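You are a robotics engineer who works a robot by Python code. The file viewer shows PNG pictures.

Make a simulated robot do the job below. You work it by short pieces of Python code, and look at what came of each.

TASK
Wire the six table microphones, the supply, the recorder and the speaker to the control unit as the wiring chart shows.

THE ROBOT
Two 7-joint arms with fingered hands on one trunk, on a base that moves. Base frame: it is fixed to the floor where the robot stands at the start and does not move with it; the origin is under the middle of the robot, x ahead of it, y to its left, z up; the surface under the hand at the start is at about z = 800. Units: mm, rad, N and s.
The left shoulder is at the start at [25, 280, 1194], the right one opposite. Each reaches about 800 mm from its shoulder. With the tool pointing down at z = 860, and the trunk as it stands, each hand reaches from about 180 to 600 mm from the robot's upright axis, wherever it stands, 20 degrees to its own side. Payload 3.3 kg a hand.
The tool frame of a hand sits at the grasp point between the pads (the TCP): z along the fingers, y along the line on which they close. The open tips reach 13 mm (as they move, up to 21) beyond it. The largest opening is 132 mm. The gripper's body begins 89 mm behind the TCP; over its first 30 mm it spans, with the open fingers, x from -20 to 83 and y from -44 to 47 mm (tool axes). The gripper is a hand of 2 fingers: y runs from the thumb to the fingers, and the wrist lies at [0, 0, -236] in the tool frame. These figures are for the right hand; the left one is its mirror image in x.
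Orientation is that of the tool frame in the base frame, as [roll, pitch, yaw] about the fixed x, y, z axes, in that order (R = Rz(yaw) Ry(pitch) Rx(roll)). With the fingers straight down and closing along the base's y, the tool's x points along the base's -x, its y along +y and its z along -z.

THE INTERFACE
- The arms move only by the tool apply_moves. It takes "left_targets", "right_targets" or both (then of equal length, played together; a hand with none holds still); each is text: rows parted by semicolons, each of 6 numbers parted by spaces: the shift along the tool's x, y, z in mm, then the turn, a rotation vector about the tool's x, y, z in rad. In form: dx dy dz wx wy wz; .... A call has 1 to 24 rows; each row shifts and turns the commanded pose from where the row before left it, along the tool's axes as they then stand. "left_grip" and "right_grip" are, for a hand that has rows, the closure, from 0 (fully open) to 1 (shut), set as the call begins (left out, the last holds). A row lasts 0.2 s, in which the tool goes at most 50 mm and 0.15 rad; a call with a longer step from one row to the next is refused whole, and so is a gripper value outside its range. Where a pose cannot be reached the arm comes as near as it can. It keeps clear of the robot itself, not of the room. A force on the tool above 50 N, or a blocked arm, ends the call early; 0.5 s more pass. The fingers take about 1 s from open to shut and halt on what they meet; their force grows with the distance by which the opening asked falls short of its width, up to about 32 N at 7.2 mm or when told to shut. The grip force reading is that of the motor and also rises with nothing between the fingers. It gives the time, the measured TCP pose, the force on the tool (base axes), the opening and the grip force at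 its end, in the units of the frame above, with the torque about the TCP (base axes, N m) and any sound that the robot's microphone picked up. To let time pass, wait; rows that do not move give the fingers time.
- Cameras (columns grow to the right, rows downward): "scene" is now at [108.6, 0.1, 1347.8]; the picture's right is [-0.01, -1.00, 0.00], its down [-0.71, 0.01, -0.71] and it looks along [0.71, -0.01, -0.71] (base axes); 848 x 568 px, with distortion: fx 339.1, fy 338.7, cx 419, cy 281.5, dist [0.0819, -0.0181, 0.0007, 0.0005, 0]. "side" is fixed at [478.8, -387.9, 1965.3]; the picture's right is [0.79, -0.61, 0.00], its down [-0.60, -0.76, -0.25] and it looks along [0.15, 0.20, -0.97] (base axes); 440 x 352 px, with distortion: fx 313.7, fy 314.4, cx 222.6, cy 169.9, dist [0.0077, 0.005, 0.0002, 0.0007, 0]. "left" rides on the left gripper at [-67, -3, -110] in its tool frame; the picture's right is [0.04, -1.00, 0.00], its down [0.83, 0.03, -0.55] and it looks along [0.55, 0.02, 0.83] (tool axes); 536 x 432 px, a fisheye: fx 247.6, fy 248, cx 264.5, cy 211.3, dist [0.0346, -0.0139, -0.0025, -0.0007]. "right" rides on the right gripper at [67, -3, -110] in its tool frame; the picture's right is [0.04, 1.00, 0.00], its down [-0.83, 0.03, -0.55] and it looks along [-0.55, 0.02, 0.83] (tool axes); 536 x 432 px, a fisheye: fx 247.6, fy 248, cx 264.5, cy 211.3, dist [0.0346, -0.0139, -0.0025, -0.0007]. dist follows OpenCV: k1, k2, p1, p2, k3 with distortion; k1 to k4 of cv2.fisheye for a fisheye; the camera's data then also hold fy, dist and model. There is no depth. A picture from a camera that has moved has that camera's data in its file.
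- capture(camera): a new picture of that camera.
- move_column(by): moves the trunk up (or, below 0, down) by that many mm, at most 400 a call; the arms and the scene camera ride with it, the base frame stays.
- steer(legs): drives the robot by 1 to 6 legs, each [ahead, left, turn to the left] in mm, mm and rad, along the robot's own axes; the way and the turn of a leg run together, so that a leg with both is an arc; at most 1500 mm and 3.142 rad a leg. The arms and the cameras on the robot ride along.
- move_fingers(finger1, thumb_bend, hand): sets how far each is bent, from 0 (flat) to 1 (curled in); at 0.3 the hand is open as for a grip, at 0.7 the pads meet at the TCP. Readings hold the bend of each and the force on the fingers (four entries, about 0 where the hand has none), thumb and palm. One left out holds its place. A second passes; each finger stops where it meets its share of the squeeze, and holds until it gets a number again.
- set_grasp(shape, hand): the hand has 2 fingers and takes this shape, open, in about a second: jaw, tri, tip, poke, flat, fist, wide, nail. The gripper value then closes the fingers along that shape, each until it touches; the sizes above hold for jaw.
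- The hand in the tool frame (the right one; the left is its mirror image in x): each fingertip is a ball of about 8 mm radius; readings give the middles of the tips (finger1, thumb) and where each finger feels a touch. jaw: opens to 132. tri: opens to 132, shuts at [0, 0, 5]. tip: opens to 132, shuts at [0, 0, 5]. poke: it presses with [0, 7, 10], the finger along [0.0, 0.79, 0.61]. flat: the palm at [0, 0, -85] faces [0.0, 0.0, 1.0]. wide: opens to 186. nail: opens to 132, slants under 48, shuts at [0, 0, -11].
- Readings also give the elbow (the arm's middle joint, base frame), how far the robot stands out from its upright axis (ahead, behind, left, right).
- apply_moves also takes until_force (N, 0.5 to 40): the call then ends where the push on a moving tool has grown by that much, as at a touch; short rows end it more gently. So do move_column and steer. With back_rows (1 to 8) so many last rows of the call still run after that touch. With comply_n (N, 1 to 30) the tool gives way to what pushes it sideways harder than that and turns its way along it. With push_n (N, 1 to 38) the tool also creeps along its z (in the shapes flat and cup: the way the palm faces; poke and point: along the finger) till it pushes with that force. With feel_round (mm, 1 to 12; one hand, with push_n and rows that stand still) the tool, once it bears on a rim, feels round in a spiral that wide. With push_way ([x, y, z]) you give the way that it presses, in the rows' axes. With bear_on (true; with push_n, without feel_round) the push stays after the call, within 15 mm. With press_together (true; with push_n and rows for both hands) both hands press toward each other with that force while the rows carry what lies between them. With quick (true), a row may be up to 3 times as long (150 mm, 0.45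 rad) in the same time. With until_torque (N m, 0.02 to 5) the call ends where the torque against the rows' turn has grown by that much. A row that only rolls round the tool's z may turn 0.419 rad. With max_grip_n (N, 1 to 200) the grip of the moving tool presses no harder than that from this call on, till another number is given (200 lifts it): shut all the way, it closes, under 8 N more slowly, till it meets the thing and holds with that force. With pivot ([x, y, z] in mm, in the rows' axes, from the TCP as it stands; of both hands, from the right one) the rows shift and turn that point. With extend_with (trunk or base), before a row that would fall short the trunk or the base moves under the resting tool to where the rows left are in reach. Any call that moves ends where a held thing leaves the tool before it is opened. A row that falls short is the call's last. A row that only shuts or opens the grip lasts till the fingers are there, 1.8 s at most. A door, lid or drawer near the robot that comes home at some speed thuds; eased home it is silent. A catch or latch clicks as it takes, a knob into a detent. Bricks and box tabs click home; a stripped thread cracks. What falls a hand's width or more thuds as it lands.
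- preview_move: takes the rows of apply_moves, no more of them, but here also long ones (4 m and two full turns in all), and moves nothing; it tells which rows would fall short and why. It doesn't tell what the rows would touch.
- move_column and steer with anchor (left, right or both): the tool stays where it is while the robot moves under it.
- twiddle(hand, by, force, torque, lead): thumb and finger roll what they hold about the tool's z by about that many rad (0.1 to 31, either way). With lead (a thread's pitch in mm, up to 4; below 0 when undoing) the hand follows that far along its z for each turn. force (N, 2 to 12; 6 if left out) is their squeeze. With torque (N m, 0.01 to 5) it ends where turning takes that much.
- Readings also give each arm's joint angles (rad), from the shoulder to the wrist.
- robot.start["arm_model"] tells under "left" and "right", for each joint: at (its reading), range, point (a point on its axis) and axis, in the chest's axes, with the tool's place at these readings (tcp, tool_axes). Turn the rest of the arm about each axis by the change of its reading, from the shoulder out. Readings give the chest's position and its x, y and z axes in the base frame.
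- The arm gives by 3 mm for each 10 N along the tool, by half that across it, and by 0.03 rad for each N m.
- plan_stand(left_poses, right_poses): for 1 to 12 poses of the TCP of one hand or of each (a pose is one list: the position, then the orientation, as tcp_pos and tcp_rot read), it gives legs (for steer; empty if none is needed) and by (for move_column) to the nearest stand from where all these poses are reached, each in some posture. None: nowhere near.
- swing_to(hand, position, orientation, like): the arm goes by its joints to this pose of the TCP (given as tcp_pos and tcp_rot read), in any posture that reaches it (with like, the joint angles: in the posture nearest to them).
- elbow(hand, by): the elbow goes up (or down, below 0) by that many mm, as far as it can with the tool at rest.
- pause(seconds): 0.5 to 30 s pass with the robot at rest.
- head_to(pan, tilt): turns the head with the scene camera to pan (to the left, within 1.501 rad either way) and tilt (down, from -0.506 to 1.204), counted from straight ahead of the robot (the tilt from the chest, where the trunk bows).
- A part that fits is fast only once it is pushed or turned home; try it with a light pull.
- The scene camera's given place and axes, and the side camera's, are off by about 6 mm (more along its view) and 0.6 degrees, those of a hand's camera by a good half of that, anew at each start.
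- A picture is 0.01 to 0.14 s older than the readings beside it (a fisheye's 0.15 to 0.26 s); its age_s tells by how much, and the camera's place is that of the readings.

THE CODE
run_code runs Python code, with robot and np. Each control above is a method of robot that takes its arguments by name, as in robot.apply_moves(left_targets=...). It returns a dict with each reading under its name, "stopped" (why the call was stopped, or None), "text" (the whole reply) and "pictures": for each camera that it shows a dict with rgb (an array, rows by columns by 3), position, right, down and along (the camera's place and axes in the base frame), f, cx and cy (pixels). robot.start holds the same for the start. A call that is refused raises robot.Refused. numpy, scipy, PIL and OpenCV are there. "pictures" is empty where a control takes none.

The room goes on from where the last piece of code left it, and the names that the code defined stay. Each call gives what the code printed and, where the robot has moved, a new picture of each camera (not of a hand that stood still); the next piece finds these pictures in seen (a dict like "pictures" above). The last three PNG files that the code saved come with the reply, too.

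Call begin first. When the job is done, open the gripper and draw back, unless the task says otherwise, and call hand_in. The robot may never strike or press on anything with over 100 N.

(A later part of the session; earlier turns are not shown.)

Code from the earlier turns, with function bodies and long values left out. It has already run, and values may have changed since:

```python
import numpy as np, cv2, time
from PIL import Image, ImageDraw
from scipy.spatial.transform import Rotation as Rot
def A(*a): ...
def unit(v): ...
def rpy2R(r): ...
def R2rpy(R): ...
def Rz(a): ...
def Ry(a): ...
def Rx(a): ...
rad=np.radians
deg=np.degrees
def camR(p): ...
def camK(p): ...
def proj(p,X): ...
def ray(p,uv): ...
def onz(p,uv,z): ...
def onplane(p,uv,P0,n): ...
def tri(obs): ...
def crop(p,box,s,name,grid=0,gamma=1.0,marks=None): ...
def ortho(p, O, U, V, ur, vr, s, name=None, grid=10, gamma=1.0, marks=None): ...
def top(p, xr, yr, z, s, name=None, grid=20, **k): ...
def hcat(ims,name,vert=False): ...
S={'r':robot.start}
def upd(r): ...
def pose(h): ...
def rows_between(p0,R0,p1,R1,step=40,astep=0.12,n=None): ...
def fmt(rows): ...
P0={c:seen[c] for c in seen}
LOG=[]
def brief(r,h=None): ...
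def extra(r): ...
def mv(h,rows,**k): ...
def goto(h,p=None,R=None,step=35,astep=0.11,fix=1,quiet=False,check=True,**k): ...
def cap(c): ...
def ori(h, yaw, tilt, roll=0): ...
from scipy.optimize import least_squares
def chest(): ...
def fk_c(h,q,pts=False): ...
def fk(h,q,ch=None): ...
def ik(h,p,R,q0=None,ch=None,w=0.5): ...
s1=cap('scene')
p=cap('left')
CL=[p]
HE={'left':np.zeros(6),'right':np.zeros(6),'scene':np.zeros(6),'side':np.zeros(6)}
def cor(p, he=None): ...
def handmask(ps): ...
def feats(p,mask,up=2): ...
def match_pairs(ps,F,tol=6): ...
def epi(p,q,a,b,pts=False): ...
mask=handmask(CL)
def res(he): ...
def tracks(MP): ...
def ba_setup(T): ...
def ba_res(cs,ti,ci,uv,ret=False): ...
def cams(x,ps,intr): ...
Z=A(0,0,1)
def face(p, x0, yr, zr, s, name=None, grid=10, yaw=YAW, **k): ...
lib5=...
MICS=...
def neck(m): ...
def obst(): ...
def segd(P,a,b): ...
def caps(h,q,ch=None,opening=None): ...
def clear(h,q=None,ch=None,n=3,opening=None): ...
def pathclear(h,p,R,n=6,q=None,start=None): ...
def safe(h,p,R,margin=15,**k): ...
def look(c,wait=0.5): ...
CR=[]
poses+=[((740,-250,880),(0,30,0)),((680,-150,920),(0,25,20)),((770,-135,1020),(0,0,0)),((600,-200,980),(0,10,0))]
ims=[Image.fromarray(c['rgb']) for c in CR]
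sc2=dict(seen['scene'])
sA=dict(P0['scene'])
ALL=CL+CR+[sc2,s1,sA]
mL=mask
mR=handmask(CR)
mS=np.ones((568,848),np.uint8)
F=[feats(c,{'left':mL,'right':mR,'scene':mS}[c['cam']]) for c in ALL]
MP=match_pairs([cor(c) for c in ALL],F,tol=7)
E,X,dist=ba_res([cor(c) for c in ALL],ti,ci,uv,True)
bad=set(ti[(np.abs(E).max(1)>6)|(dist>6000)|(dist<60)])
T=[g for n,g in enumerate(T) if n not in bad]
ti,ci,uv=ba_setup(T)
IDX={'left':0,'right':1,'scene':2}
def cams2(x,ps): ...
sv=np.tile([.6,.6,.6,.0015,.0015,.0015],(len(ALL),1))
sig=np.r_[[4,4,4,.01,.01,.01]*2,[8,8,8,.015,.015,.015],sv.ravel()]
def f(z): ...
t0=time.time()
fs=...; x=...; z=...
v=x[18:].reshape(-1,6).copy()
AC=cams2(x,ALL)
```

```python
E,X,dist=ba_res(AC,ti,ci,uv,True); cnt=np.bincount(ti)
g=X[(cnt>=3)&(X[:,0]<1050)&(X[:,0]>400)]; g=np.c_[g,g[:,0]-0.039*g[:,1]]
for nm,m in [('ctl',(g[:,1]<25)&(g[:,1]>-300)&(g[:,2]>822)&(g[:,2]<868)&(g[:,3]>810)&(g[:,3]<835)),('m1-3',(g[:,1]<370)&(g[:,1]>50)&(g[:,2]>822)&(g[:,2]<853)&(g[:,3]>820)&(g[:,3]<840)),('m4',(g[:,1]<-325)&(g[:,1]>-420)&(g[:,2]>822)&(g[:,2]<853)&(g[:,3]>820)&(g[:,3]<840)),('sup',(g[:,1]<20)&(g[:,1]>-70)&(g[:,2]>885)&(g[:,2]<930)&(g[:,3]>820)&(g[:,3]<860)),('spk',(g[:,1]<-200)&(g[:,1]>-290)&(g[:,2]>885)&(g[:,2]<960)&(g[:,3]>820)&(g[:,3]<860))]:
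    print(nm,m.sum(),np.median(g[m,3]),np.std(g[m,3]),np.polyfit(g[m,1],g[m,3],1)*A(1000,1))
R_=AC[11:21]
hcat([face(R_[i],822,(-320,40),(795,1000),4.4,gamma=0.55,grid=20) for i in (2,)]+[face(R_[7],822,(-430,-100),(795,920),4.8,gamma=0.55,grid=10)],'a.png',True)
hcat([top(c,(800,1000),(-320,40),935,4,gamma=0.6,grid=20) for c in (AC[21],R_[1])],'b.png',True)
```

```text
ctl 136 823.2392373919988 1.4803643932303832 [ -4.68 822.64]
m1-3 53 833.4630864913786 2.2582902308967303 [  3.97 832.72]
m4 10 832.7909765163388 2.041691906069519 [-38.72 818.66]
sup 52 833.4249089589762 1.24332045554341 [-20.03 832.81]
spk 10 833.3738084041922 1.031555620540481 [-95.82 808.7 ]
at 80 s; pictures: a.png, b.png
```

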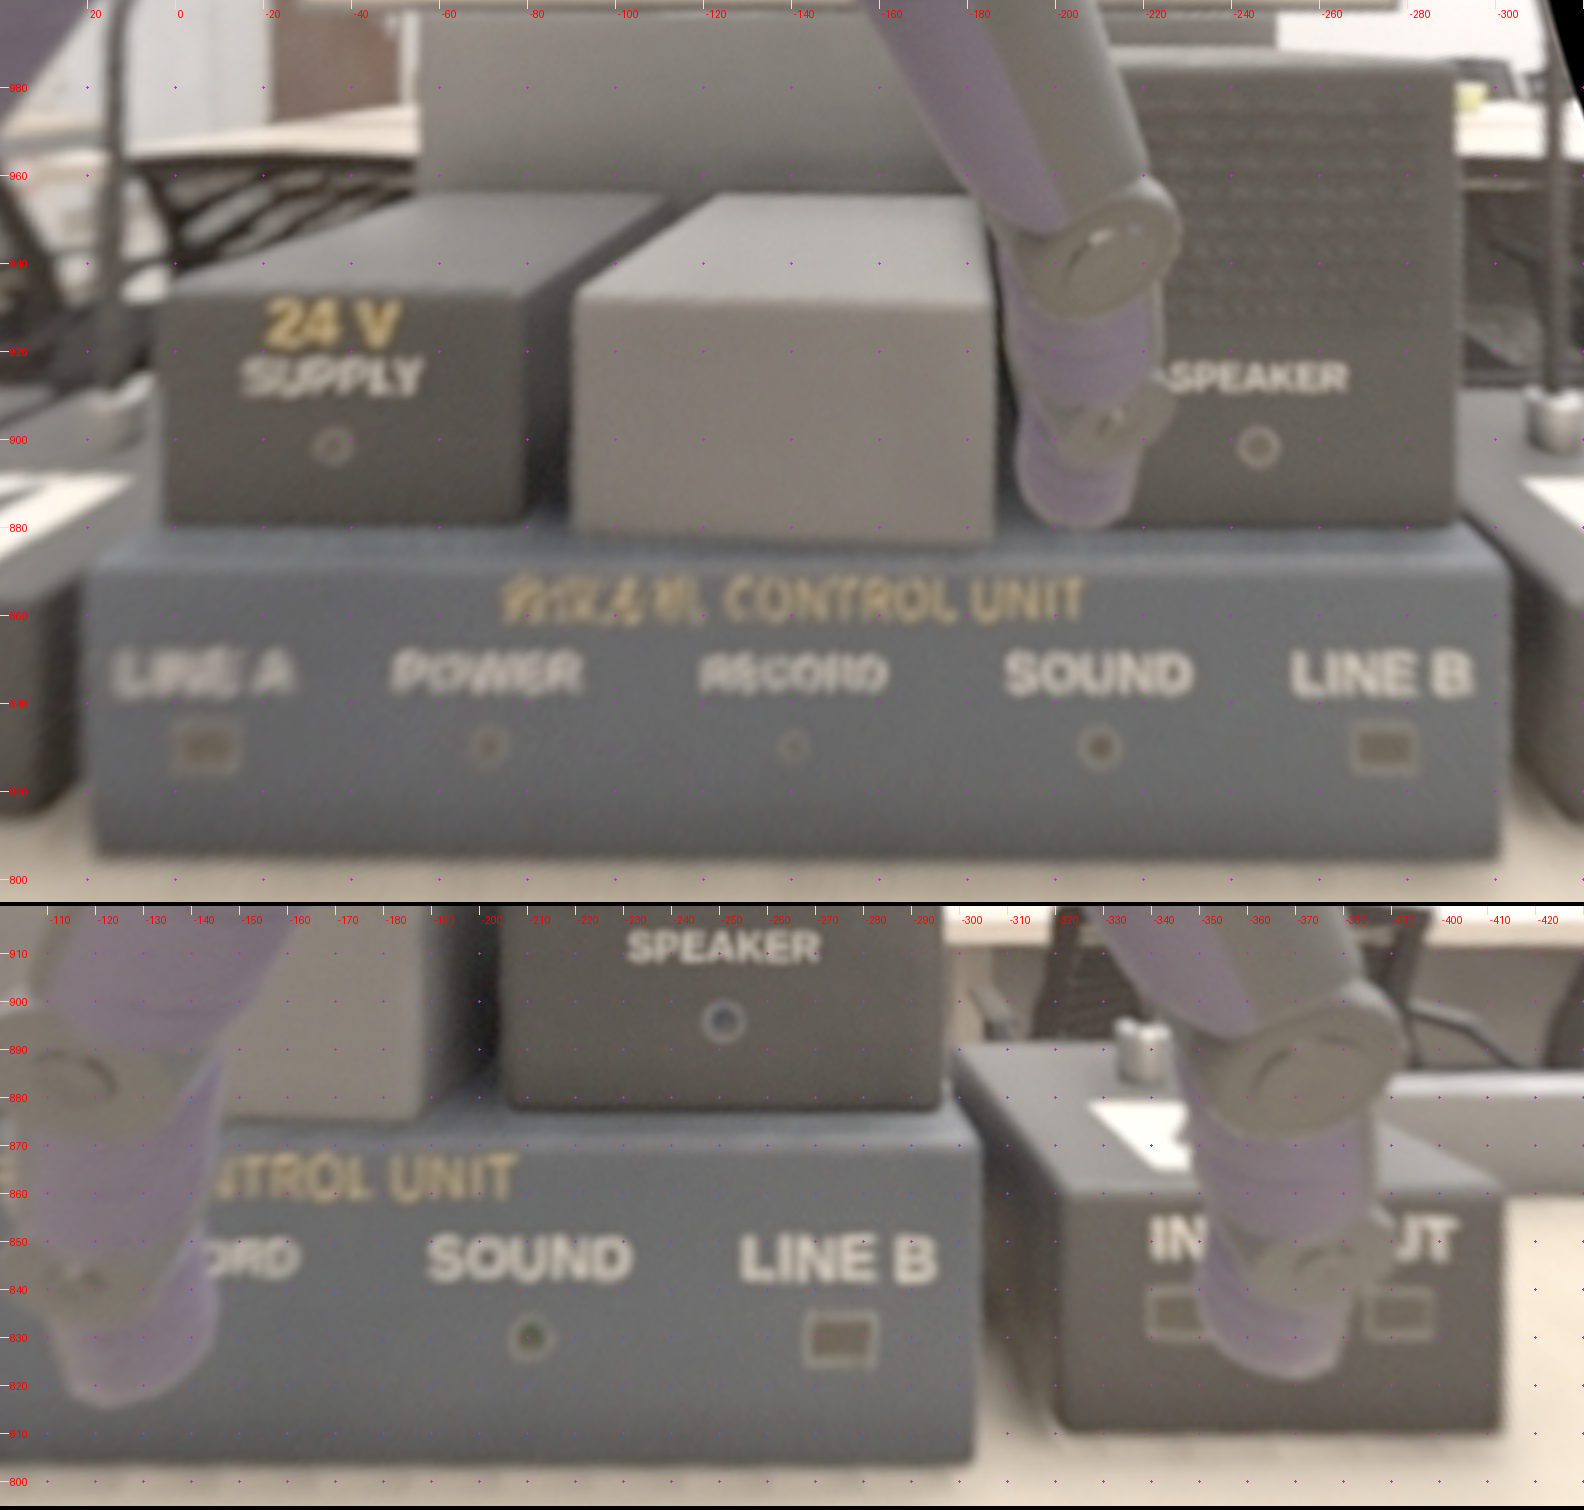

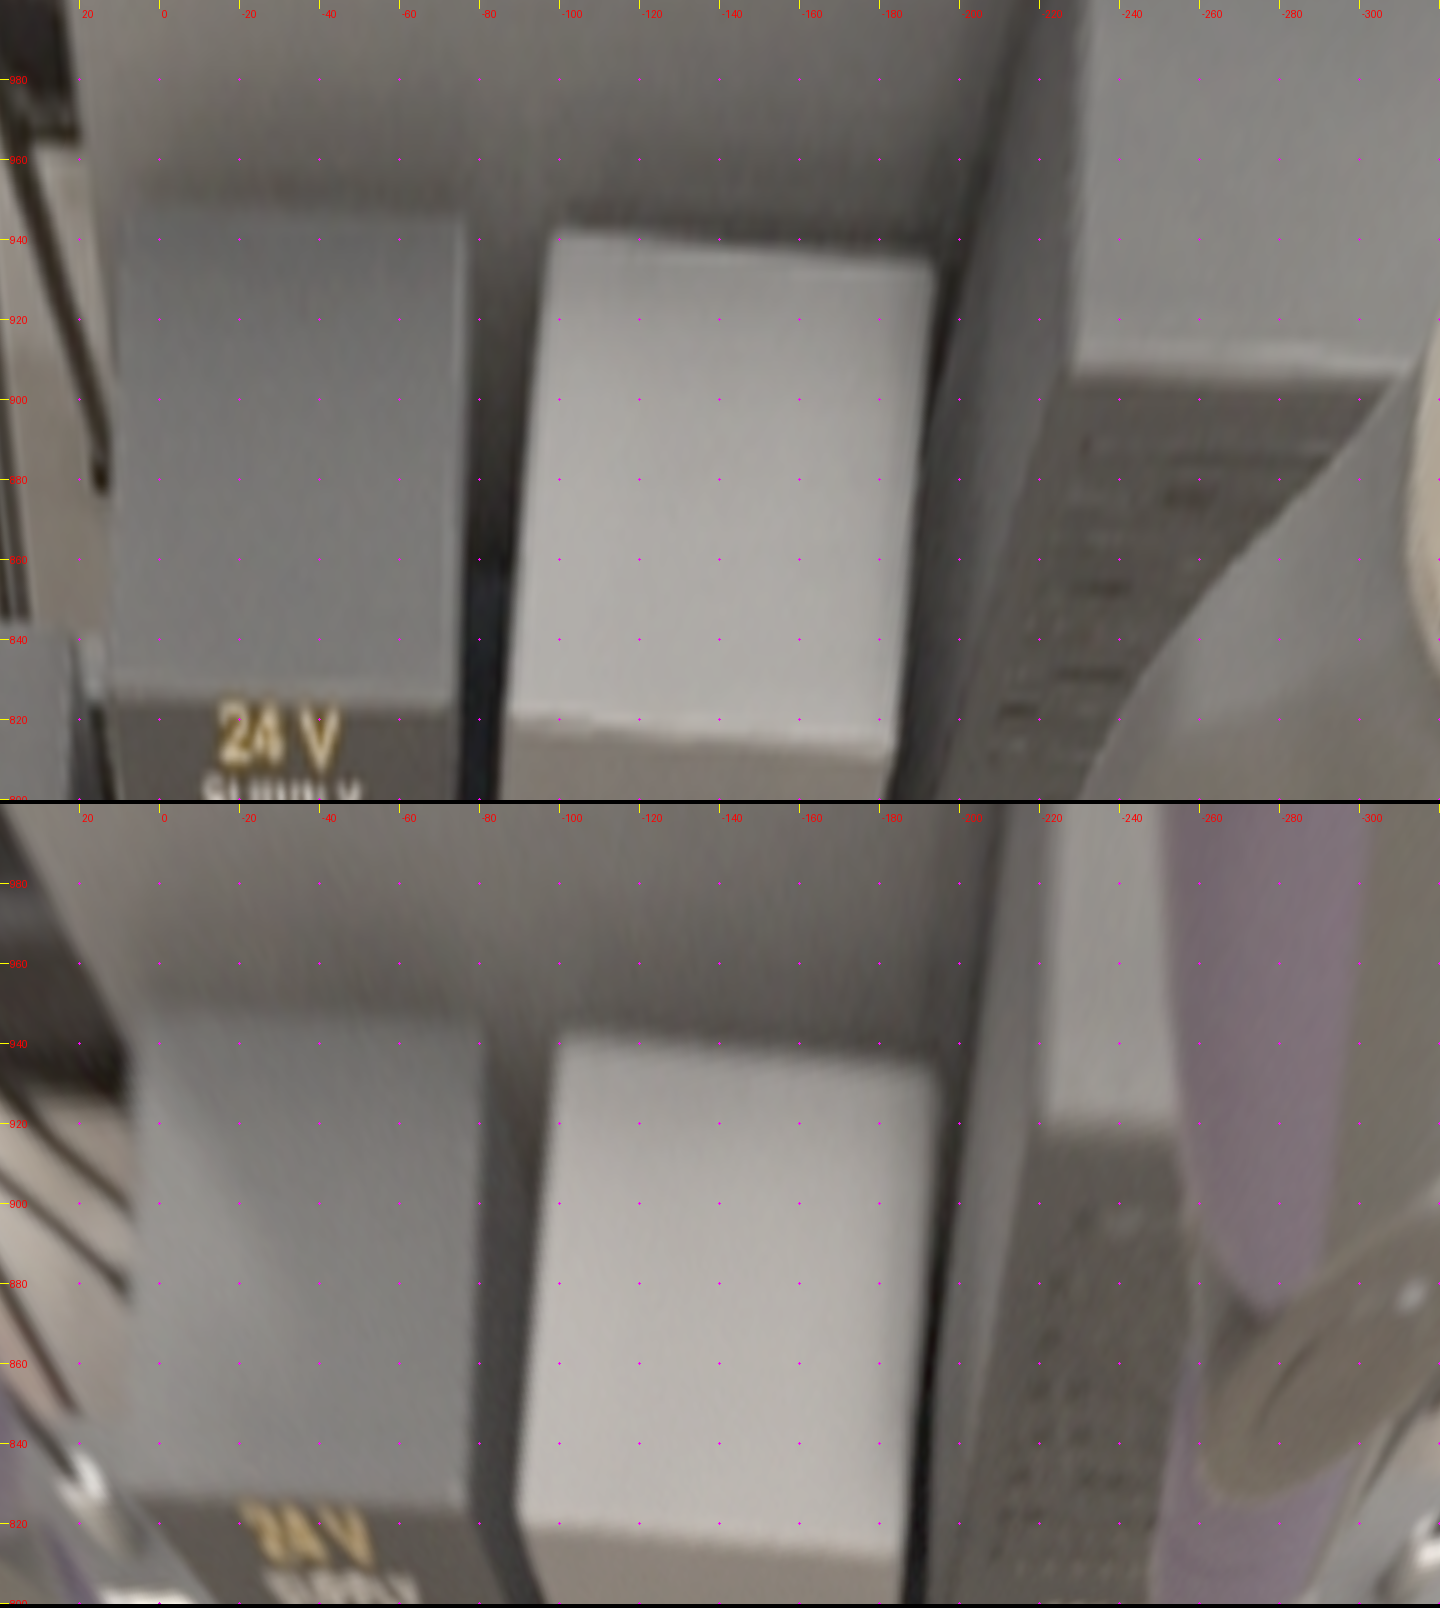

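```python
Z6=np.zeros(6)
def grip(h,g,n=1,**k):
    return mv(h,[Z6]*n,grip=g,**k)
r=safe('left',(600,100,950),ori('left',0,20),quiet=True)
ims=[]
for sh in ('jaw','tip','nail'):
    r=upd(robot.set_grasp(shape=sh,hand='left'))
    for g_ in (0.7,0.88):
        r=grip('left',g_); r=upd(robot.pause(seconds=0.5))
        print(sh,g_,r['left_opening'],r['left_fingertips'],r['left_bend'])
        a=cap('left'); b=cap('scene'); u=proj(cor(b),r['left_tcp_pos'])[0]
        ims.append(hcat([crop(a,(170,150,370,380),1.35,None,gamma=0.7),crop(b,(u[0]-60,u[1]-80,u[0]+30,u[1]+20),3,None,gamma=0.7)],None,True))
hcat(ims,'a.png')
r=upd(robot.set_grasp(shape='jaw',hand='left'))
```

```text
jaw 0.7 39.1 [[0.2, 28.3, 5.2], [-0.2, -27.5, 4.4]] [0.58, 0.58]
jaw 0.88 14.8 [[0.6, 16.9, 5.1], [0.5, -16.4, 5.4]] [0.65, 0.66]
tip 0.7 39.2 [[0.5, 27.5, 4.6], [0.1, -28.2, 4.3]] [0.58, 0.58]
tip 0.88 16.4 [[-0.2, 16.1, 4.4], [0.0, -17.3, 4.2]] [0.65, 0.65]
nail 0.7 39.9 [[0.4, 27.6, -11.1], [0.6, -28.0, -11.6]] [0.62, 0.46]
nail 0.88 15.1 [[-0.3, 16.0, -12.0], [0.1, -16.9, -10.5]] [0.71, 0.55]
at 101 s; pictures: scene, left, side, a.png
```

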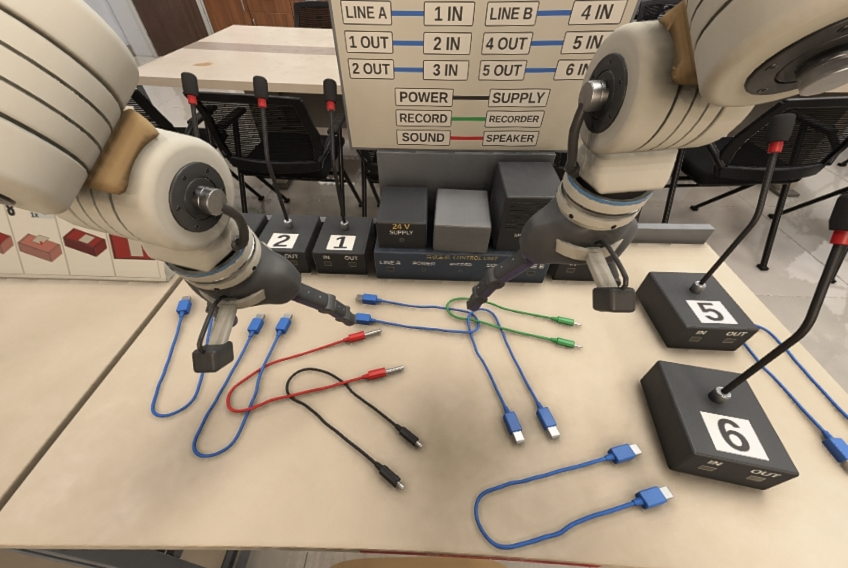

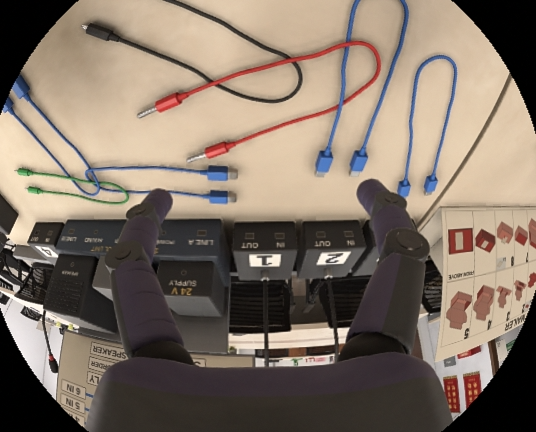

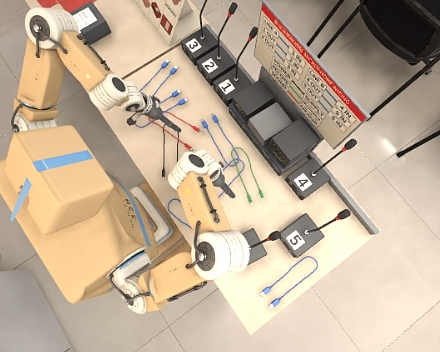

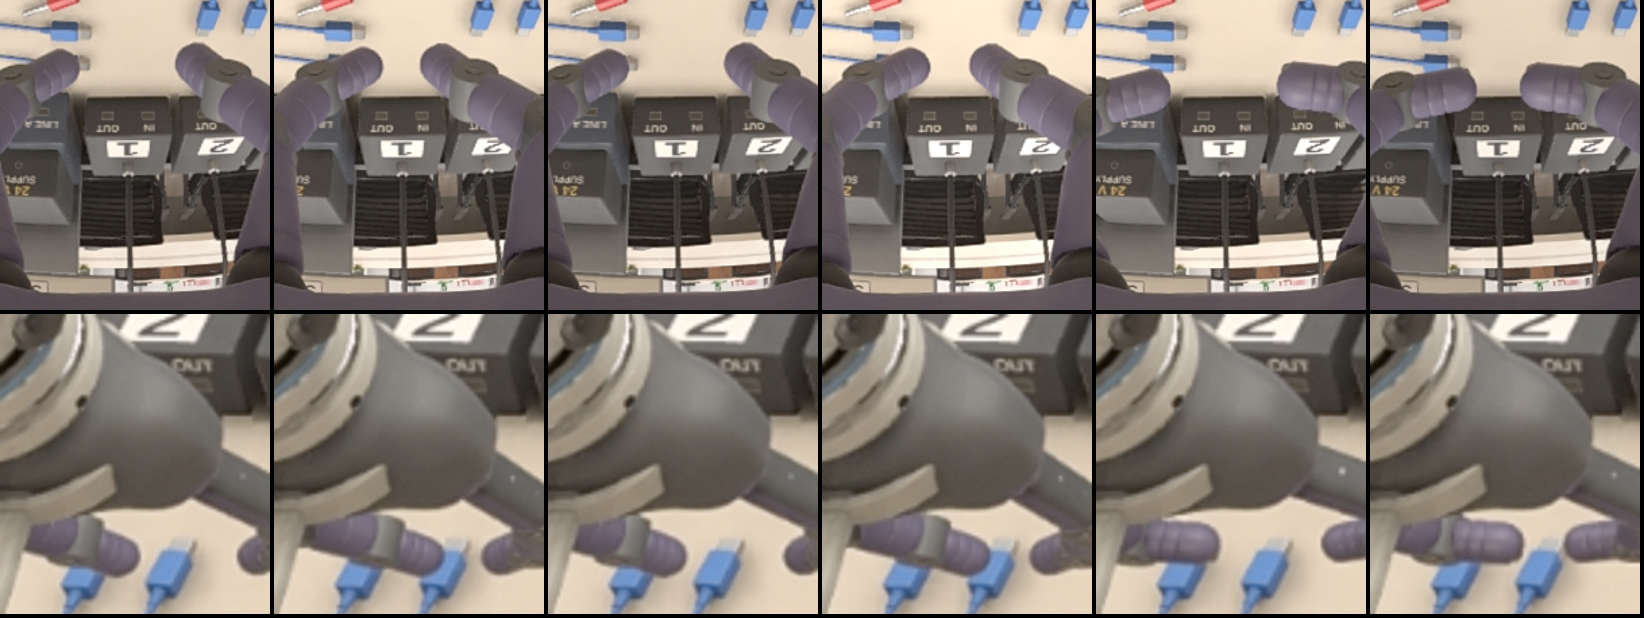

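```python
lib6=r'''
from scipy.ndimage import map_coordinates
def cbox(x0,x1,w,h,c):
    V=[]
    for sx,x in ((1,x0),(-1,x1)):
        for sy in (-1,1):
            for sz in (-1,1):
                V+=[(x,sy*(w/2-c),sz*(h/2-c)),(x+sx*c,sy*w/2,sz*(h/2-c)),(x+sx*c,sy*(w/2-c),sz*h/2)]
    return np.array(V,float)
def cyl(prof,n=16,ph=0):
    a=np.arange(n)*2*np.pi/n+ph
    return np.vstack([np.c_[np.full(n,x),r*np.cos(a),r*np.sin(a)] for x,r in prof])
DIM={'blue':[25,15,12,12,11.7,8],'red':[26,13,13,26,6.3,6.3],'green':[24,11,11,12,3.5,3.5],'black':[26,11,11,10,5.5,5.5]}
def parts(kind,d=None):
    L,W,H,l,w,h=DIM[kind] if d is None else d
    rel=cyl([(-L,3.9),(-L-10,3.2),(-L-22,3.2)])
    if kind=='blue': return [cbox(-L,0,W,H,0.6),cbox(0,l,w,h,0.5),rel]
    return [cyl([(-L,W/2-.4),(-L+.6,W/2),(-.6,W/2),(0,W/2-.4)]),cyl([(0,w/2),(l-w*0.3,w/2),(l,w*0.28)]),rel]
def colscore(rgb,kind):
    r,g,b=[rgb[...,i].astype(float) for i in range(3)]
    if kind=='blue': return (b-r)/(b+r+25)/0.36
    if kind=='red': return (r-g)/(r+g+25)/0.36
    if kind=='green': return (g-(r+b)/2)/(g+(r+b)/2+25)/0.2
    return (150-(r+g+b)/3)/90
def hulls(p,kind,t,R,d=None):
    out=[]
    for V in parts(kind,d):
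        uv=proj(p,t+V@R.T); out.append((cv2.convexHull(uv.astype(np.float32),returnPoints=False)[:,0],uv))
    return out
def fingermask(p):
    m=np.zeros(p['rgb'].shape[:2],np.uint8)
    for tip in p.get('tips',[]):
        sg=np.sign(tip[1]) 
        for k in np.linspace(0,1,8):
            c=p['tcp']+p['R']@(np.array(tip)+k*A(0,sg*20,-20)); u=proj(p,c)[0]
            cv2.circle(m,(int(u[0]*16),int(u[1]*16)),int(16*(8.6*p['f']/np.linalg.norm(c-p['position'])+1.5)),1,-1,cv2.LINE_8,4)
    return m
def samples(p,kind,t,R,d=None,rng=4,use=(0,1)):
    Hs=hulls(p,kind,t,R,d); img=p['rgb'].astype(np.float32); fm=fingermask(p); out=[]
    for k in use:
        idx,uv=Hs[k]; cen=uv[idx].mean(0)
        for a,b in zip(idx,np.roll(idx,-1)):
            e=uv[b]-uv[a]; Ln=np.linalg.norm(e)
            if Ln<1.8: continue
            n=A(e[1],-e[0])/Ln
            if n@(uv[a]-cen)<0: n=-n
            m=max(1,int(Ln/1.5))
            for s in (np.arange(m)+.5)/m:
                q=uv[a]+e*s
                if not(6<q[0]<img.shape[1]-7 and 6<q[1]<img.shape[0]-7): continue
                if fm[int(q[1]+.5),int(q[0]+.5)]: continue
                oth=[2] if k==0 else [0]
                if k==0 and kind=='black': oth=[1,2]
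                if any(cv2.pointPolygonTest(Hs[j][1][Hs[j][0]].astype(np.float32),(float(q[0]),float(q[1])),True)>-1.5 for j in oth): continue
                o=np.arange(-rng-2,rng+2.01,0.25); pts=q+o[:,None]*n
                pr=np.stack([map_coordinates(img[...,c],[pts[:,1],pts[:,0]],order=1) for c in range(3)],1)
                if k==0:
                    sc=colscore(pr,kind); gr=np.zeros(len(o)); gr[6:-6]=(np.clip(sc[:-12],0,1)-np.clip(sc[12:],0,1))
                    gr*=np.exp(-(o/(rng*1.5))**2); gr[:8]=0; gr[-8:]=0
                    i=int(np.argmax(gr))
                    if gr[i]<0.3: continue
                else:
                    gr=np.zeros(len(o)); gr[4:-4]=np.linalg.norm(pr[:-8]-pr[8:],axis=1); gr*=np.exp(-(o/(rng*1.0))**2); gr[:8]=0; gr[-8:]=0
                    i=int(np.argmax(gr))
                    if gr[i]<28: continue
                fg=pr[i-8:i-4].mean(0); bg=pr[i+5:i+9].mean(0); dv=fg-bg
                al=np.clip((pr[i-6:i+7]-bg)@dv/max(dv@dv,1),0,1)
                off=o[i-6]-0.125+al.sum()*0.25
                out.append((k,a,b,s,n,q+n*off))
    return out
def fitplug(views,kind,t,R,mode='table',d=None,its=(6,4,2.5,2),prior=None,use=(0,1),verbose=True,fitdim=False):
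    # modes: table (x,y,yaw) ; free (with prior sigmas in plug axes about pivot)
    t=np.array(t,float); t0=t.copy(); R0=R.copy(); d0=np.array(DIM[kind] if d is None else d,float)
    sg=A(30,30,.01,.0001,.0001,.5) if mode=='table' else A(5,5,5,.1,.2,.2)
    if prior is not None: sg=np.array(prior,float)
    piv=A(-14,0,0) if mode=='table' else A(-14,0,2)
    x=np.zeros(12)
    def get(x):
        Rn=R0@Rot.from_rotvec(x[3:6]*sg[3:]).as_matrix(); dd=d0+x[6:]*(2 if fitdim else 0)
        return t0+R0@piv+R0@(x[:3]*sg[:3])-Rn@piv,Rn,dd
    for rng in its:
        tt,RR,dd=get(x); Ss=[samples(p,kind,tt,RR,dd,rng,use if rng<5 else (0,)) for p in views]
        def f(x):
            tt,RR,dd=get(x); P=parts(kind,dd); r=[]
            for p,Sx in zip(views,Ss):
                uvs=[proj(p,tt+V@RR.T) for V in P[:2]]
                r+=[(uvs[k][a]*(1-s)+uvs[k][b]*s-q)@n*(1 if k==0 else .7) for k,a,b,s,n,q in Sx]
            e=np.array(r)/(0.5 if rng<3 else 1.2)
            return np.r_[np.sign(e)*np.sqrt(2*np.log1p(e*e/2)),x]
        s=least_squares(f,x,max_nfev=12); x=s.x
    tt,RR,dd=get(x)
    if verbose:
        e=s.fun[:-12]*.5; print(' fit',kind,'t',tt,'rpy',deg(R2rpy(RR)),'n',[len(q) for q in Ss],'med %.2f'%np.median(abs(e)) if len(e) else 'none',dd if fitdim else '')
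    return (tt,RR,dd) if fitdim else (tt,RR)
def overlay(p,kind,t,R,half=45,s=5,gamma=0.7,extra=None,flip=True,d=None,cen=None):
    c=proj(p,t-R[:,0]*6 if cen is None else cen)[0]; box=(int(c[0]-half),int(c[1]-half),int(c[0]+half),int(c[1]+half))
    im=crop(p,box,s,None,gamma=gamma); dr=ImageDraw.Draw(im); T=lambda uv:[((u-box[0]+.5)*s,(v-box[1]+.5)*s) for u,v in uv]
    if kind:
        for (idx,uv),col in zip(hulls(p,kind,t,R,d)[:2],[(255,255,0),(0,255,255)]):
            dr.line(T(uv[np.r_[idx,idx[0]]]),fill=col)
    for poly in (extra or []):
        dr.line(T(proj(p,poly)),fill=(255,0,255))
    return im.rotate(180) if flip and p['cam'] in('left','right') else im
_cap0=cap
def cap(c):
    p=_cap0(c)
    if c in ('left','right'): p['tips']=S['r'][c+'_fingertips']
    return p
'''
open('lib6.py','w').write(lib6); exec(lib6)
L_=AC[:11]
ims=[]
for t,yaw,vs in [((716,217.5,807),-4,[0,1,2,3,10]),((765,44,807),82,[0,1,5,6,7]),((718,52,807),82,[0,1,5,6,7])]:
    t,R,d=fitplug([L_[i] for i in vs],'blue',t,Rz(rad(yaw)),prior=[10,10,3,.001,.05,.3],fitdim=True)
    ims.append(hcat([overlay(L_[i],'blue',t,R,40,4,d=d) for i in vs],None))
t,R,d=fitplug([L_[i] for i in (0,1,5,7,10)],'red',(682,34,807),Rz(rad(-72)),prior=[10,10,3,.001,.05,.3],fitdim=True)
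ims.append(hcat([overlay(L_[i],'red',t,R,40,4,d=d,cen=t) for i in (0,1,5,7,10)],None))
hcat(ims,'a.png',True)
```

```text
fit blue t [715.54 217.69 806.61] rpy [-0.02 -0.2  -4.17] n [82, 106, 84, 72, 67] med 0.15 [24.91 14.83 13.56 12.5  12.4   7.46]
 fit blue t [766.11  43.35 806.54] rpy [-0.01  0.76 80.33] n [76, 59, 62, 82, 63] med 0.10 [24.72 14.99 12.98 13.44 13.07  7.53]
 fit blue t [718.76  50.79 806.86] rpy [ 0.   -0.28 81.08] n [84, 71, 71, 103, 72] med 0.12 [24.89 14.89 13.33 13.08 13.14  7.11]
 fit red t [683.    31.72 807.06] rpy [ -0.01  -2.39 -71.67] n [113, 73, 82, 88, 57] med 0.15 [25.78 13.66 13.   26.21  2.56  6.3 ]
at 101 s; pictures: a.png
```

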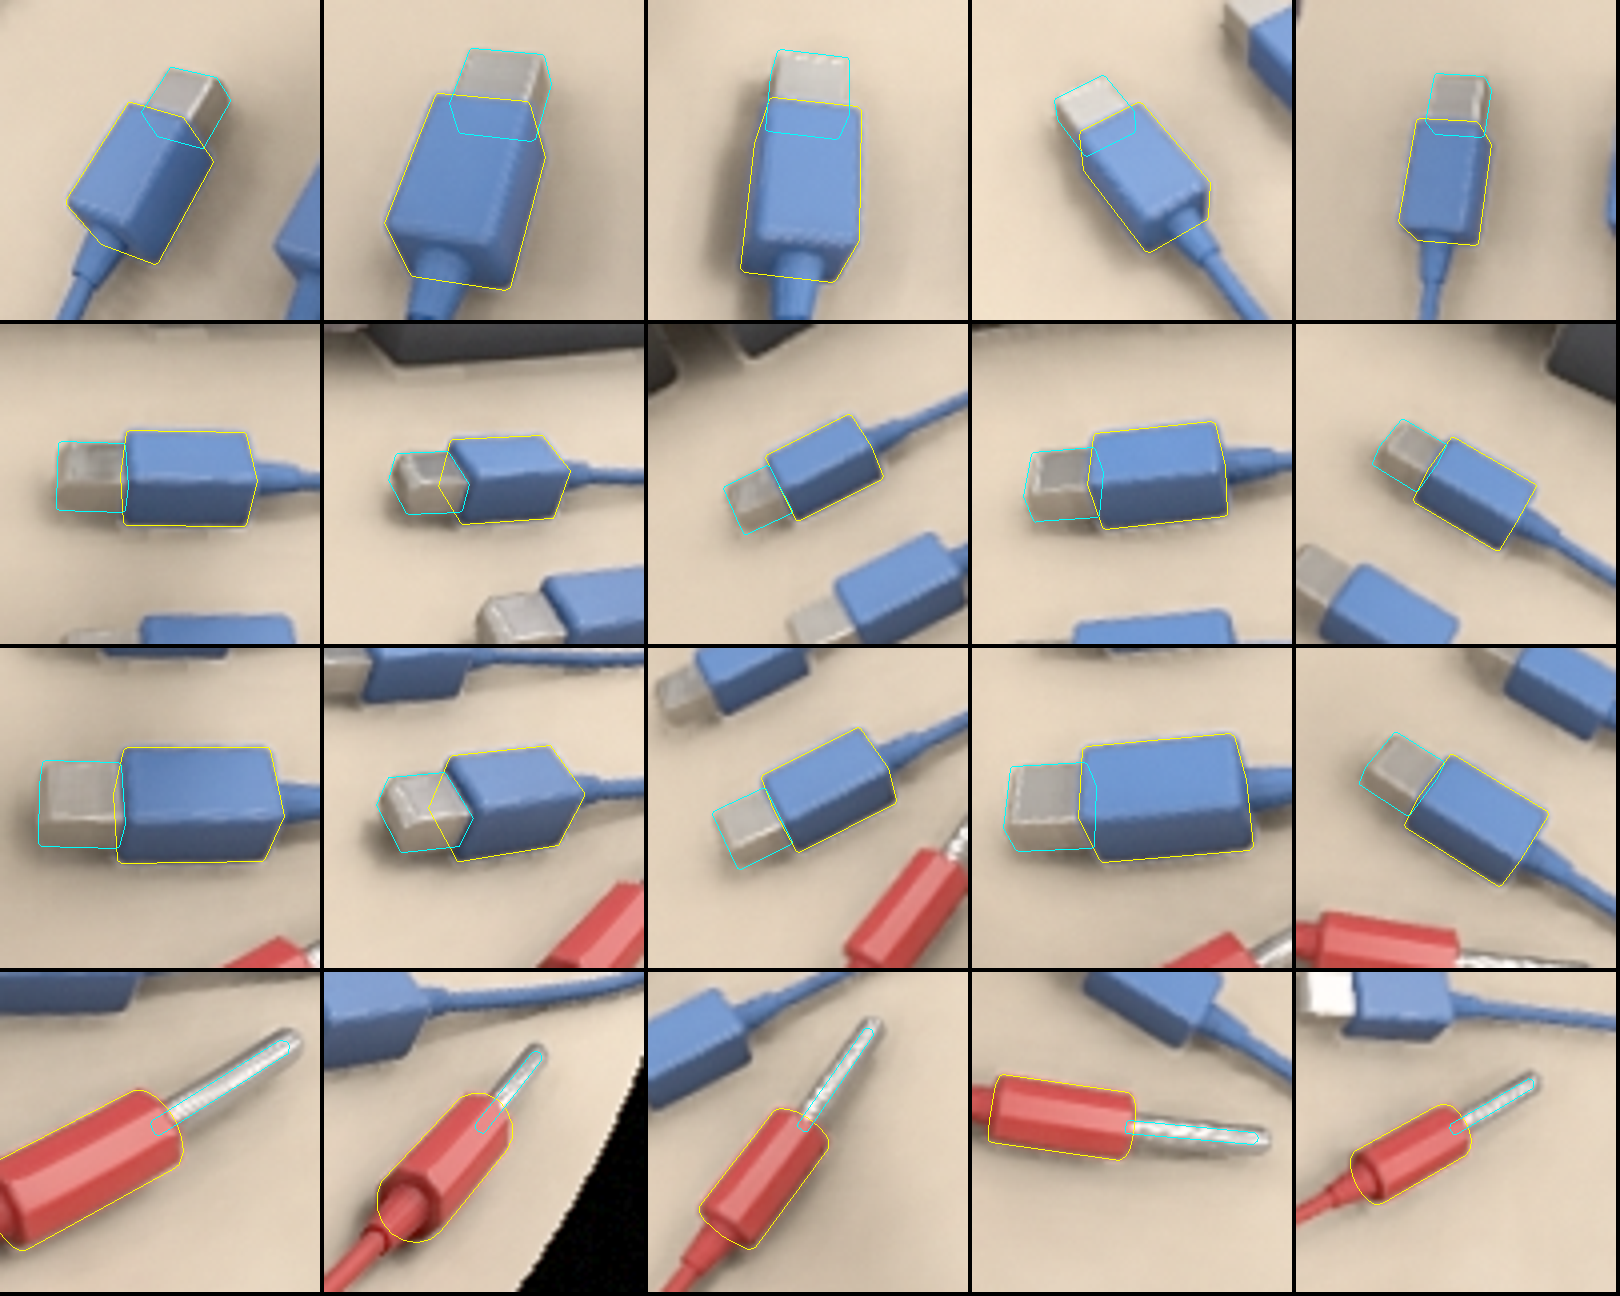

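```python
DIM['blue']=[24.9,14.9,13.3,12.8,12,7.8]; DIM['red']=[25.8,13.6,13.6,28,6.2,6.2]
hp=[c for c in LOG if c['cam']=='left'][-6:]
ims=[]
for c in (hp[0],hp[1],CL[3]):
    c=cor(c); ims.append(ortho(c,c['tcp'],c['R'][:,1],c['R'][:,2],(-100,100),(-100,25),4,gamma=0.55))
hcat(ims,'a.png',True)
```

```text
at 101 s; pictures: a.png
```

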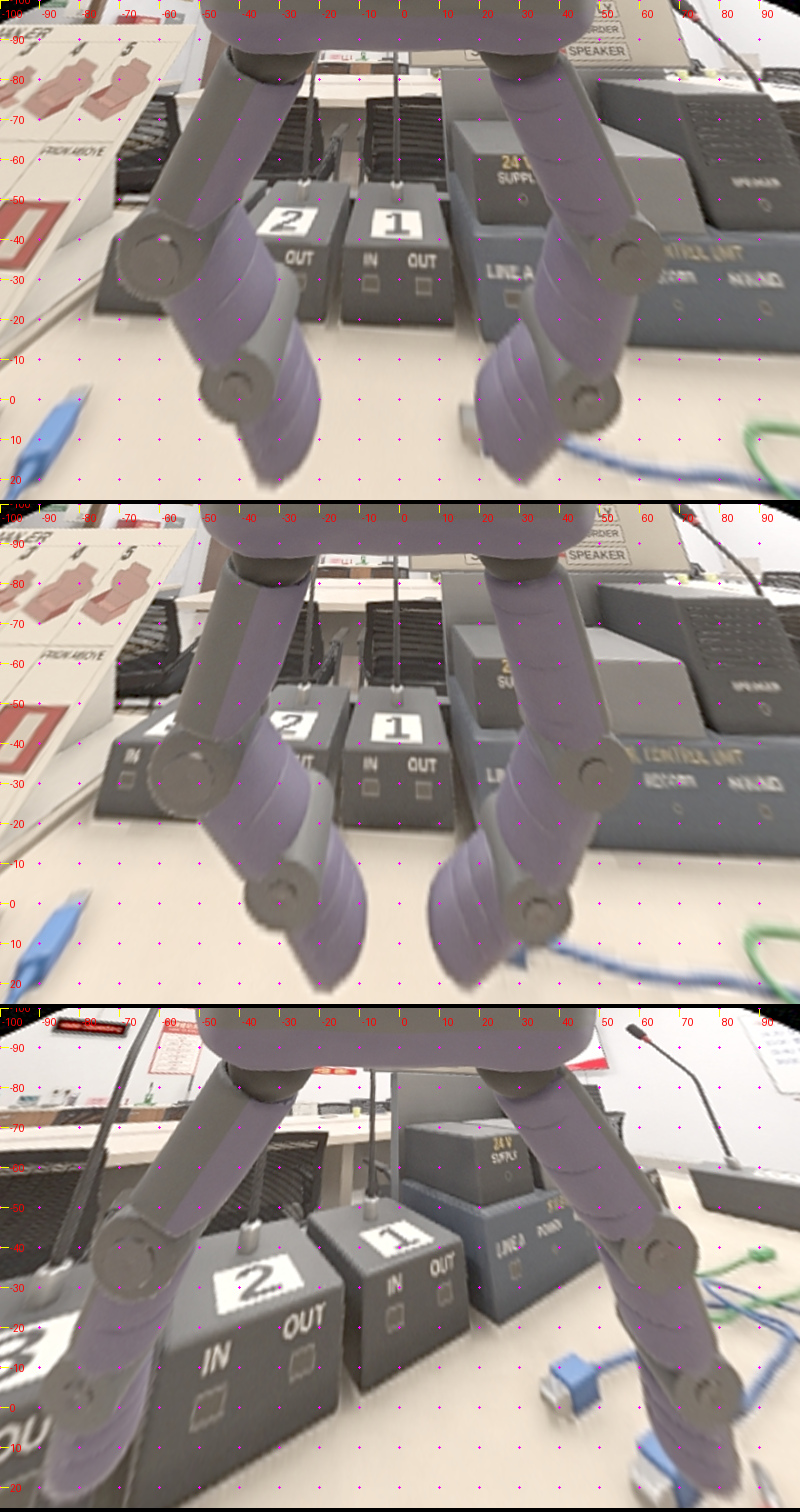

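```python
lib7=r'''
def gpose(h,t,Rp,tilt=30,back=14,zc=808.6):
    yaw=deg(np.arctan2(Rp[1,0],Rp[0,0])); R=ori(h,yaw,tilt)
    G=t-Rp[:,0]*back; G=A(G[0],G[1],zc)
    return G-5*R[:,2],R
def g4(mm): return 1-mm/132.
def sockpoly(S_,yaw,kind):
    v=A(-np.sin(rad(yaw)),np.cos(rad(yaw)),0)
    if kind=='blue': pts=[(-7,-5),(7,-5),(7,5),(-7,5),(-7,-5)]
    else:
        r={'red':4.2,'black':3.8,'green':2.8}[kind]; pts=[(r*np.cos(a),r*np.sin(a)) for a in np.linspace(0,2*np.pi,21)]
    return np.array([S_+v*a+Z*b for a,b in pts])
def findsock(p,S_,yaw,kind,rng=4,show=True,hide=None):
    s=8; v=A(-np.sin(rad(yaw)),np.cos(rad(yaw)),0); Hh=16
    im=ortho(p,S_,v,Z,(Hh,-Hh),(Hh,-Hh),s,None,0,gamma=0.6); g=im.arr.astype(np.float32).mean(2)
    g=cv2.GaussianBlur(g,(0,0),2)
    P=sockpoly(np.zeros(3),0,kind)[:,1:]; pts=[]; nr=[]
    for a,b in zip(P[:-1],P[1:]):
        Ln=np.linalg.norm(b-a); n=A((b-a)[1],-(b-a)[0])/Ln
        for k in (np.linspace(.12,.88,int(Ln*1.5)) if Ln>3 else [.5]): pts.append(a+(b-a)*k); nr.append(n)
    pts=np.array(pts); nr=np.array(nr)
    if hide is not None:
        uvh=proj(p,S_+pts[:,:1]*v+pts[:,1:]*Z); keep=np.ones(len(pts),bool)
        for idx,uv in hulls(p,*hide)[:2]:
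            keep&=np.array([cv2.pointPolygonTest(uv[idx].astype(np.float32),(float(a),float(b)),True)<-4 for a,b in uvh])
        pts=pts[keep]; nr=nr[keep]
    G=lambda q: map_coordinates(g,[(Hh-q[...,1])*s-.5,(Hh-q[...,0])*s-.5],order=1)
    o=np.arange(-rng,rng+.01,.1); off=np.stack(np.meshgrid(o,o),-1)[:,:,None,:]
    c=G(pts+off); sc=np.clip(2*c-G(pts+off+nr*1.3)-G(pts+off-nr*1.3),-25,45).mean(-1)
    i,j=np.unravel_index(np.argmax(sc),sc.shape); dy,dz=o[j],o[i]
    d=ImageDraw.Draw(im); d.line([((Hh-a-dy)*s,(Hh-b-dz)*s) for a,b in P],fill=(255,0,255))
    print(' socket off dy %.1f dz %.1f score %.1f n %d'%(dy,dz,sc.max(),len(pts)))
    return S_+v*dy+Z*dz, im
def fx(x0,y,z): return A(x0+0.039*y,y,z)
SOCK={'A':fx(823.2,-5,829.8),'POWER':fx(823.2,-69.5,829.8),'RECORD':fx(823.2,-139.5,829.8),'SOUND':fx(823.2,-210.3,829.8),'B':fx(823.2,-275,829.8),
      '1IN':fx(833.2,118,829.8),'1OUT':fx(833.2,70,829.8),'2IN':fx(833.2,232,829.8),'2OUT':fx(833.2,184,829.8),'3IN':fx(833.2,346,829.8),
      '4IN':fx(833.2,-350,829.8),'4OUT':fx(833.2,-398,829.8),'SUPPLY':fx(833.3,-33,891),'SPEAKER':fx(833.3,-250,891)}
'''
open('lib7.py','w').write(lib7); exec(lib7)
r=safe('right',(530,-260,1000),ori('right',0,5),grip=0.77,quiet=True)
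t=A(766.1,43.35,806.7); Rp=Rz(rad(80.3))
P,R=gpose('left',t,Rp)
print(pathclear('left',P+A(-20,0,60),R))
r=safe('left',P+A(-20,0,60),R,grip=g4(29))
print(clear('left'))
p=look('left'); t2,Rp2=fitplug([p],'blue',t,Rp); overlay(p,'blue',t2,Rp2).save('a.png')
```

```text
((97, 'wrist', 'other wrist2', np.float64(0.67)), array([ 1.94, -0.4 , -2.26,  0.81, -1.47,  0.43,  2.45]), np.float64(67.81269759688364))
PREVIEW: left hand would fall short: row 8, 9, 10, 11, 12, 13 (row 8: the arm would meet the robot's body; short by 12.0 mm and 0.105 rad; no clear posture reaches the last pose from here; it does with the base 0.0 mm ahead and -100.0 to the left; it does with the tool turned by [-0.07, -0.454, -0.262] rad about the base axes; with extend_with the robot looks for a place from which the rows are in reach)
left fingertips at the last pose, as now bent (base frame): [[818.0, 18.0, 871.0], [672.0, 43.0, 870.0]]
Traceback (most recent call last):
  File "code26", line 45, in <module>
    r=safe('left',P+A(-20,0,60),R,grip=g4(29))
RuntimeError: not in reach
at 103 s; pictures: scene, right, side
```

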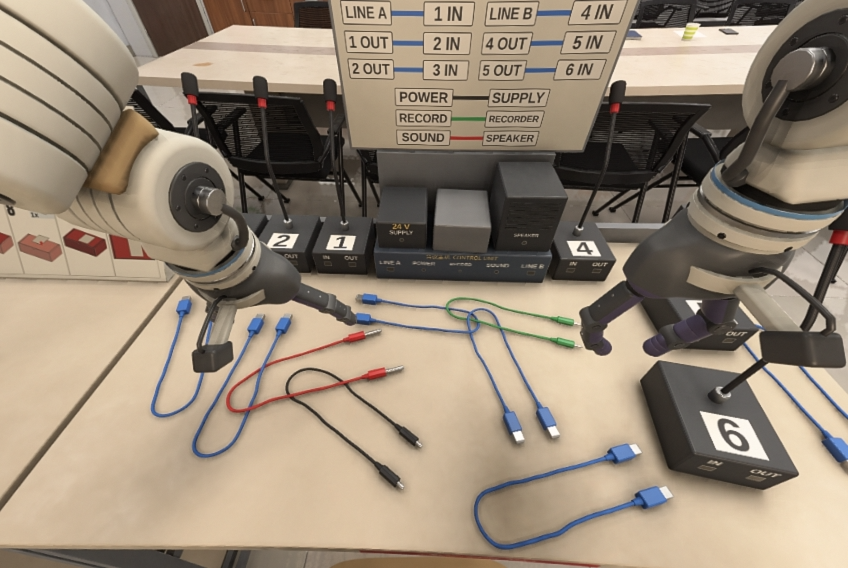

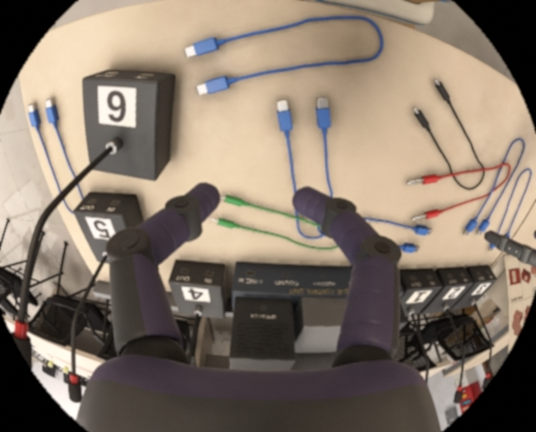

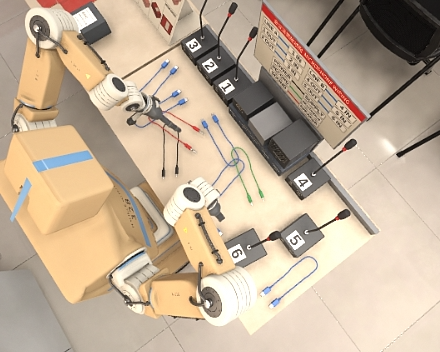

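```python
def base(): return np.array(S['r']['robot x, y, heading'])
def drive(x,y,hd=0.0,**k):
    b=base(); d=Rz(-b[2])@A(x-b[0],y-b[1],0); legs=[]
    if np.hypot(d[0],d[1])>2: legs.append([float(d[0]),float(d[1]),0.0])
    if abs(hd-b[2])>0.02: legs.append([0,0,float(hd-b[2])])
    r=upd(robot.steer(legs=legs,**k)); print('base',r['robot x, y, heading'],r['stopped']); extra(r); return r
r=grip('left',g4(29))
r=drive(100,-60)
print(pose('right')[0])
r=safe('right',(400,-450,1000),ori('right',-30,5),quiet=True); print(clear('right'))
r=safe('right',(230,-650,1000),ori('right',-70,5)); print(clear('right'), r['right_elbow'])
```

```text
base [102.4, -59.7, 0.001] None
[ 413.8 -261.7  998.6]
[(146, 'f1', 'neck6'), (350, 'f1', 'neck5'), (384, 'upper', 'other wrist')]
PREVIEW: right hand would fall short: row 1, 2, 3, 4, 5, 6, 7, 8 (row 1: joint 1, 5 at its end (1 is at the shoulder); short by 24.0 mm and 0.052 rad; another posture of the arm reaches the last pose; with extend_with the robot looks for a place from which the rows are in reach)
right fingertips at the last pose, as now bent (base frame): [[251.0, -644.0, 995.0], [207.0, -660.0, 995.0]]
Traceback (most recent call last):
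  File "code27", line 12, in <module>
    r=safe('right',(230,-650,1000),ori('right',-70,5)); print(clear('right'), r['right_elbow'])
RuntimeError: not in reach
at 109 s; pictures: scene, right, left, side
```

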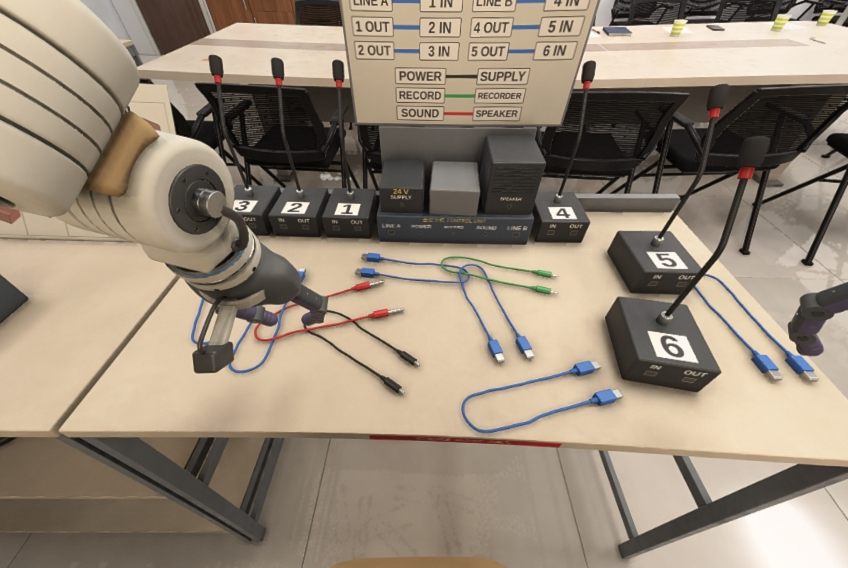

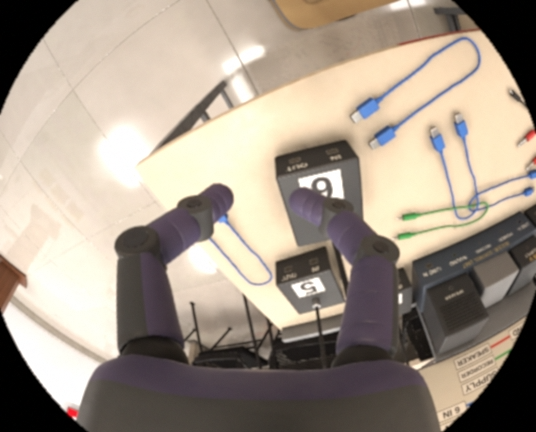

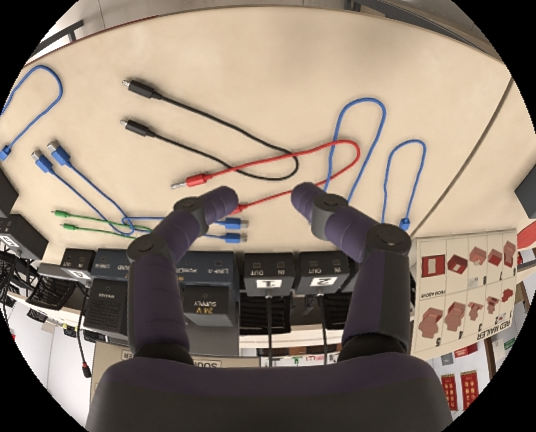

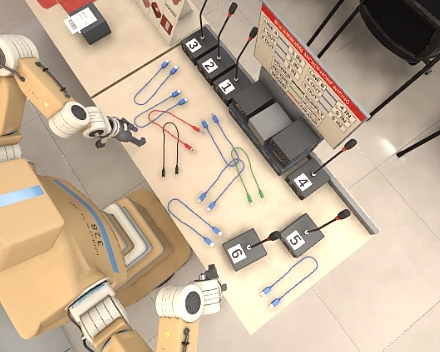

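```python
print(S['r']['right_joint angles'])
for P,o in [((380,-620,900),(-20,25)),((370,-640,920),(-30,20)),((390,-600,920),(-10,20))]:
    print(P,pathclear('right',A(*P),ori('right',*o)),robot.preview_move(right_targets=fmt(rows_between(*pose('right'),A(*P),ori('right',*o))))['text'][:150])
r=safe('right',(380,-620,900),ori('right',-20,25)); print(clear('right'), r['right_elbow'],r['stands out'])
r=drive(105,-200); print(clear('right'))
r=drive(235,-200); print(clear('right'),clear('left'))
```

```text
[2.908, 0.944, -2.368, 2.215, -1.478, 0.623, 1.541]
(380, -620, 900) ((135, 'f1', 'neck6', np.float64(0.67)), array([ 2.77,  1.5 , -2.57,  2.02, -1.47, -0.19,  0.83]), np.float64(81.15371023484562)) right hand would fall short: row 1, 2, 3, 4, 5 (row 1: joint 1, 5 at its end (1 is at the shoulder); short by 20.0 mm and 0.035 rad; another posture o
(370, -640, 920) ((137, 'f1', 'neck6', np.float64(0.67)), array([ 2.72,  1.38, -2.57,  1.81, -1.47, -0.06,  0.87]), np.float64(90.59315932604636)) right hand would fall short: row 1, 2, 3, 4, 5, 6 (row 1: joint 1, 5 at its end (1 is at the shoulder); short by 18.0 mm and 0.017 rad; another postur
(390, -600, 920) ((134, 'f1', 'neck6', np.float64(0.67)), array([ 2.81,  1.39, -2.57,  1.95, -1.47,  0.03,  0.66]), np.float64(70.89772195127192)) right hand would fall short: row 1, 2, 3, 4, 5 (row 1: joint 1, 5 at its end (1 is at the shoulder); short by 16.0 mm and 0.035 rad; another posture o
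PREVIEW: right hand would fall short: row 1, 2, 3, 4, 5, 6 (row 1: joint 1, 5 at its end (1 is at the shoulder); short by 12.0 mm and 0.017 rad; another posture of the arm reaches the last pose; with extend_with the robot looks for a place from which the rows are in reach)
right fingertips at the last pose, as now bent (base frame): [[390.0, -601.0, 896.0], [373.0, -645.0, 896.0]]
Traceback (most recent call last):
  File "code28", line 5, in <module>
    r=safe('right',(380,-620,900),ori('right',-20,25)); print(clear('right'), r['right_elbow'],r['stands out'])
RuntimeError: not in reach
at 109 s; pictures: scene, side
```

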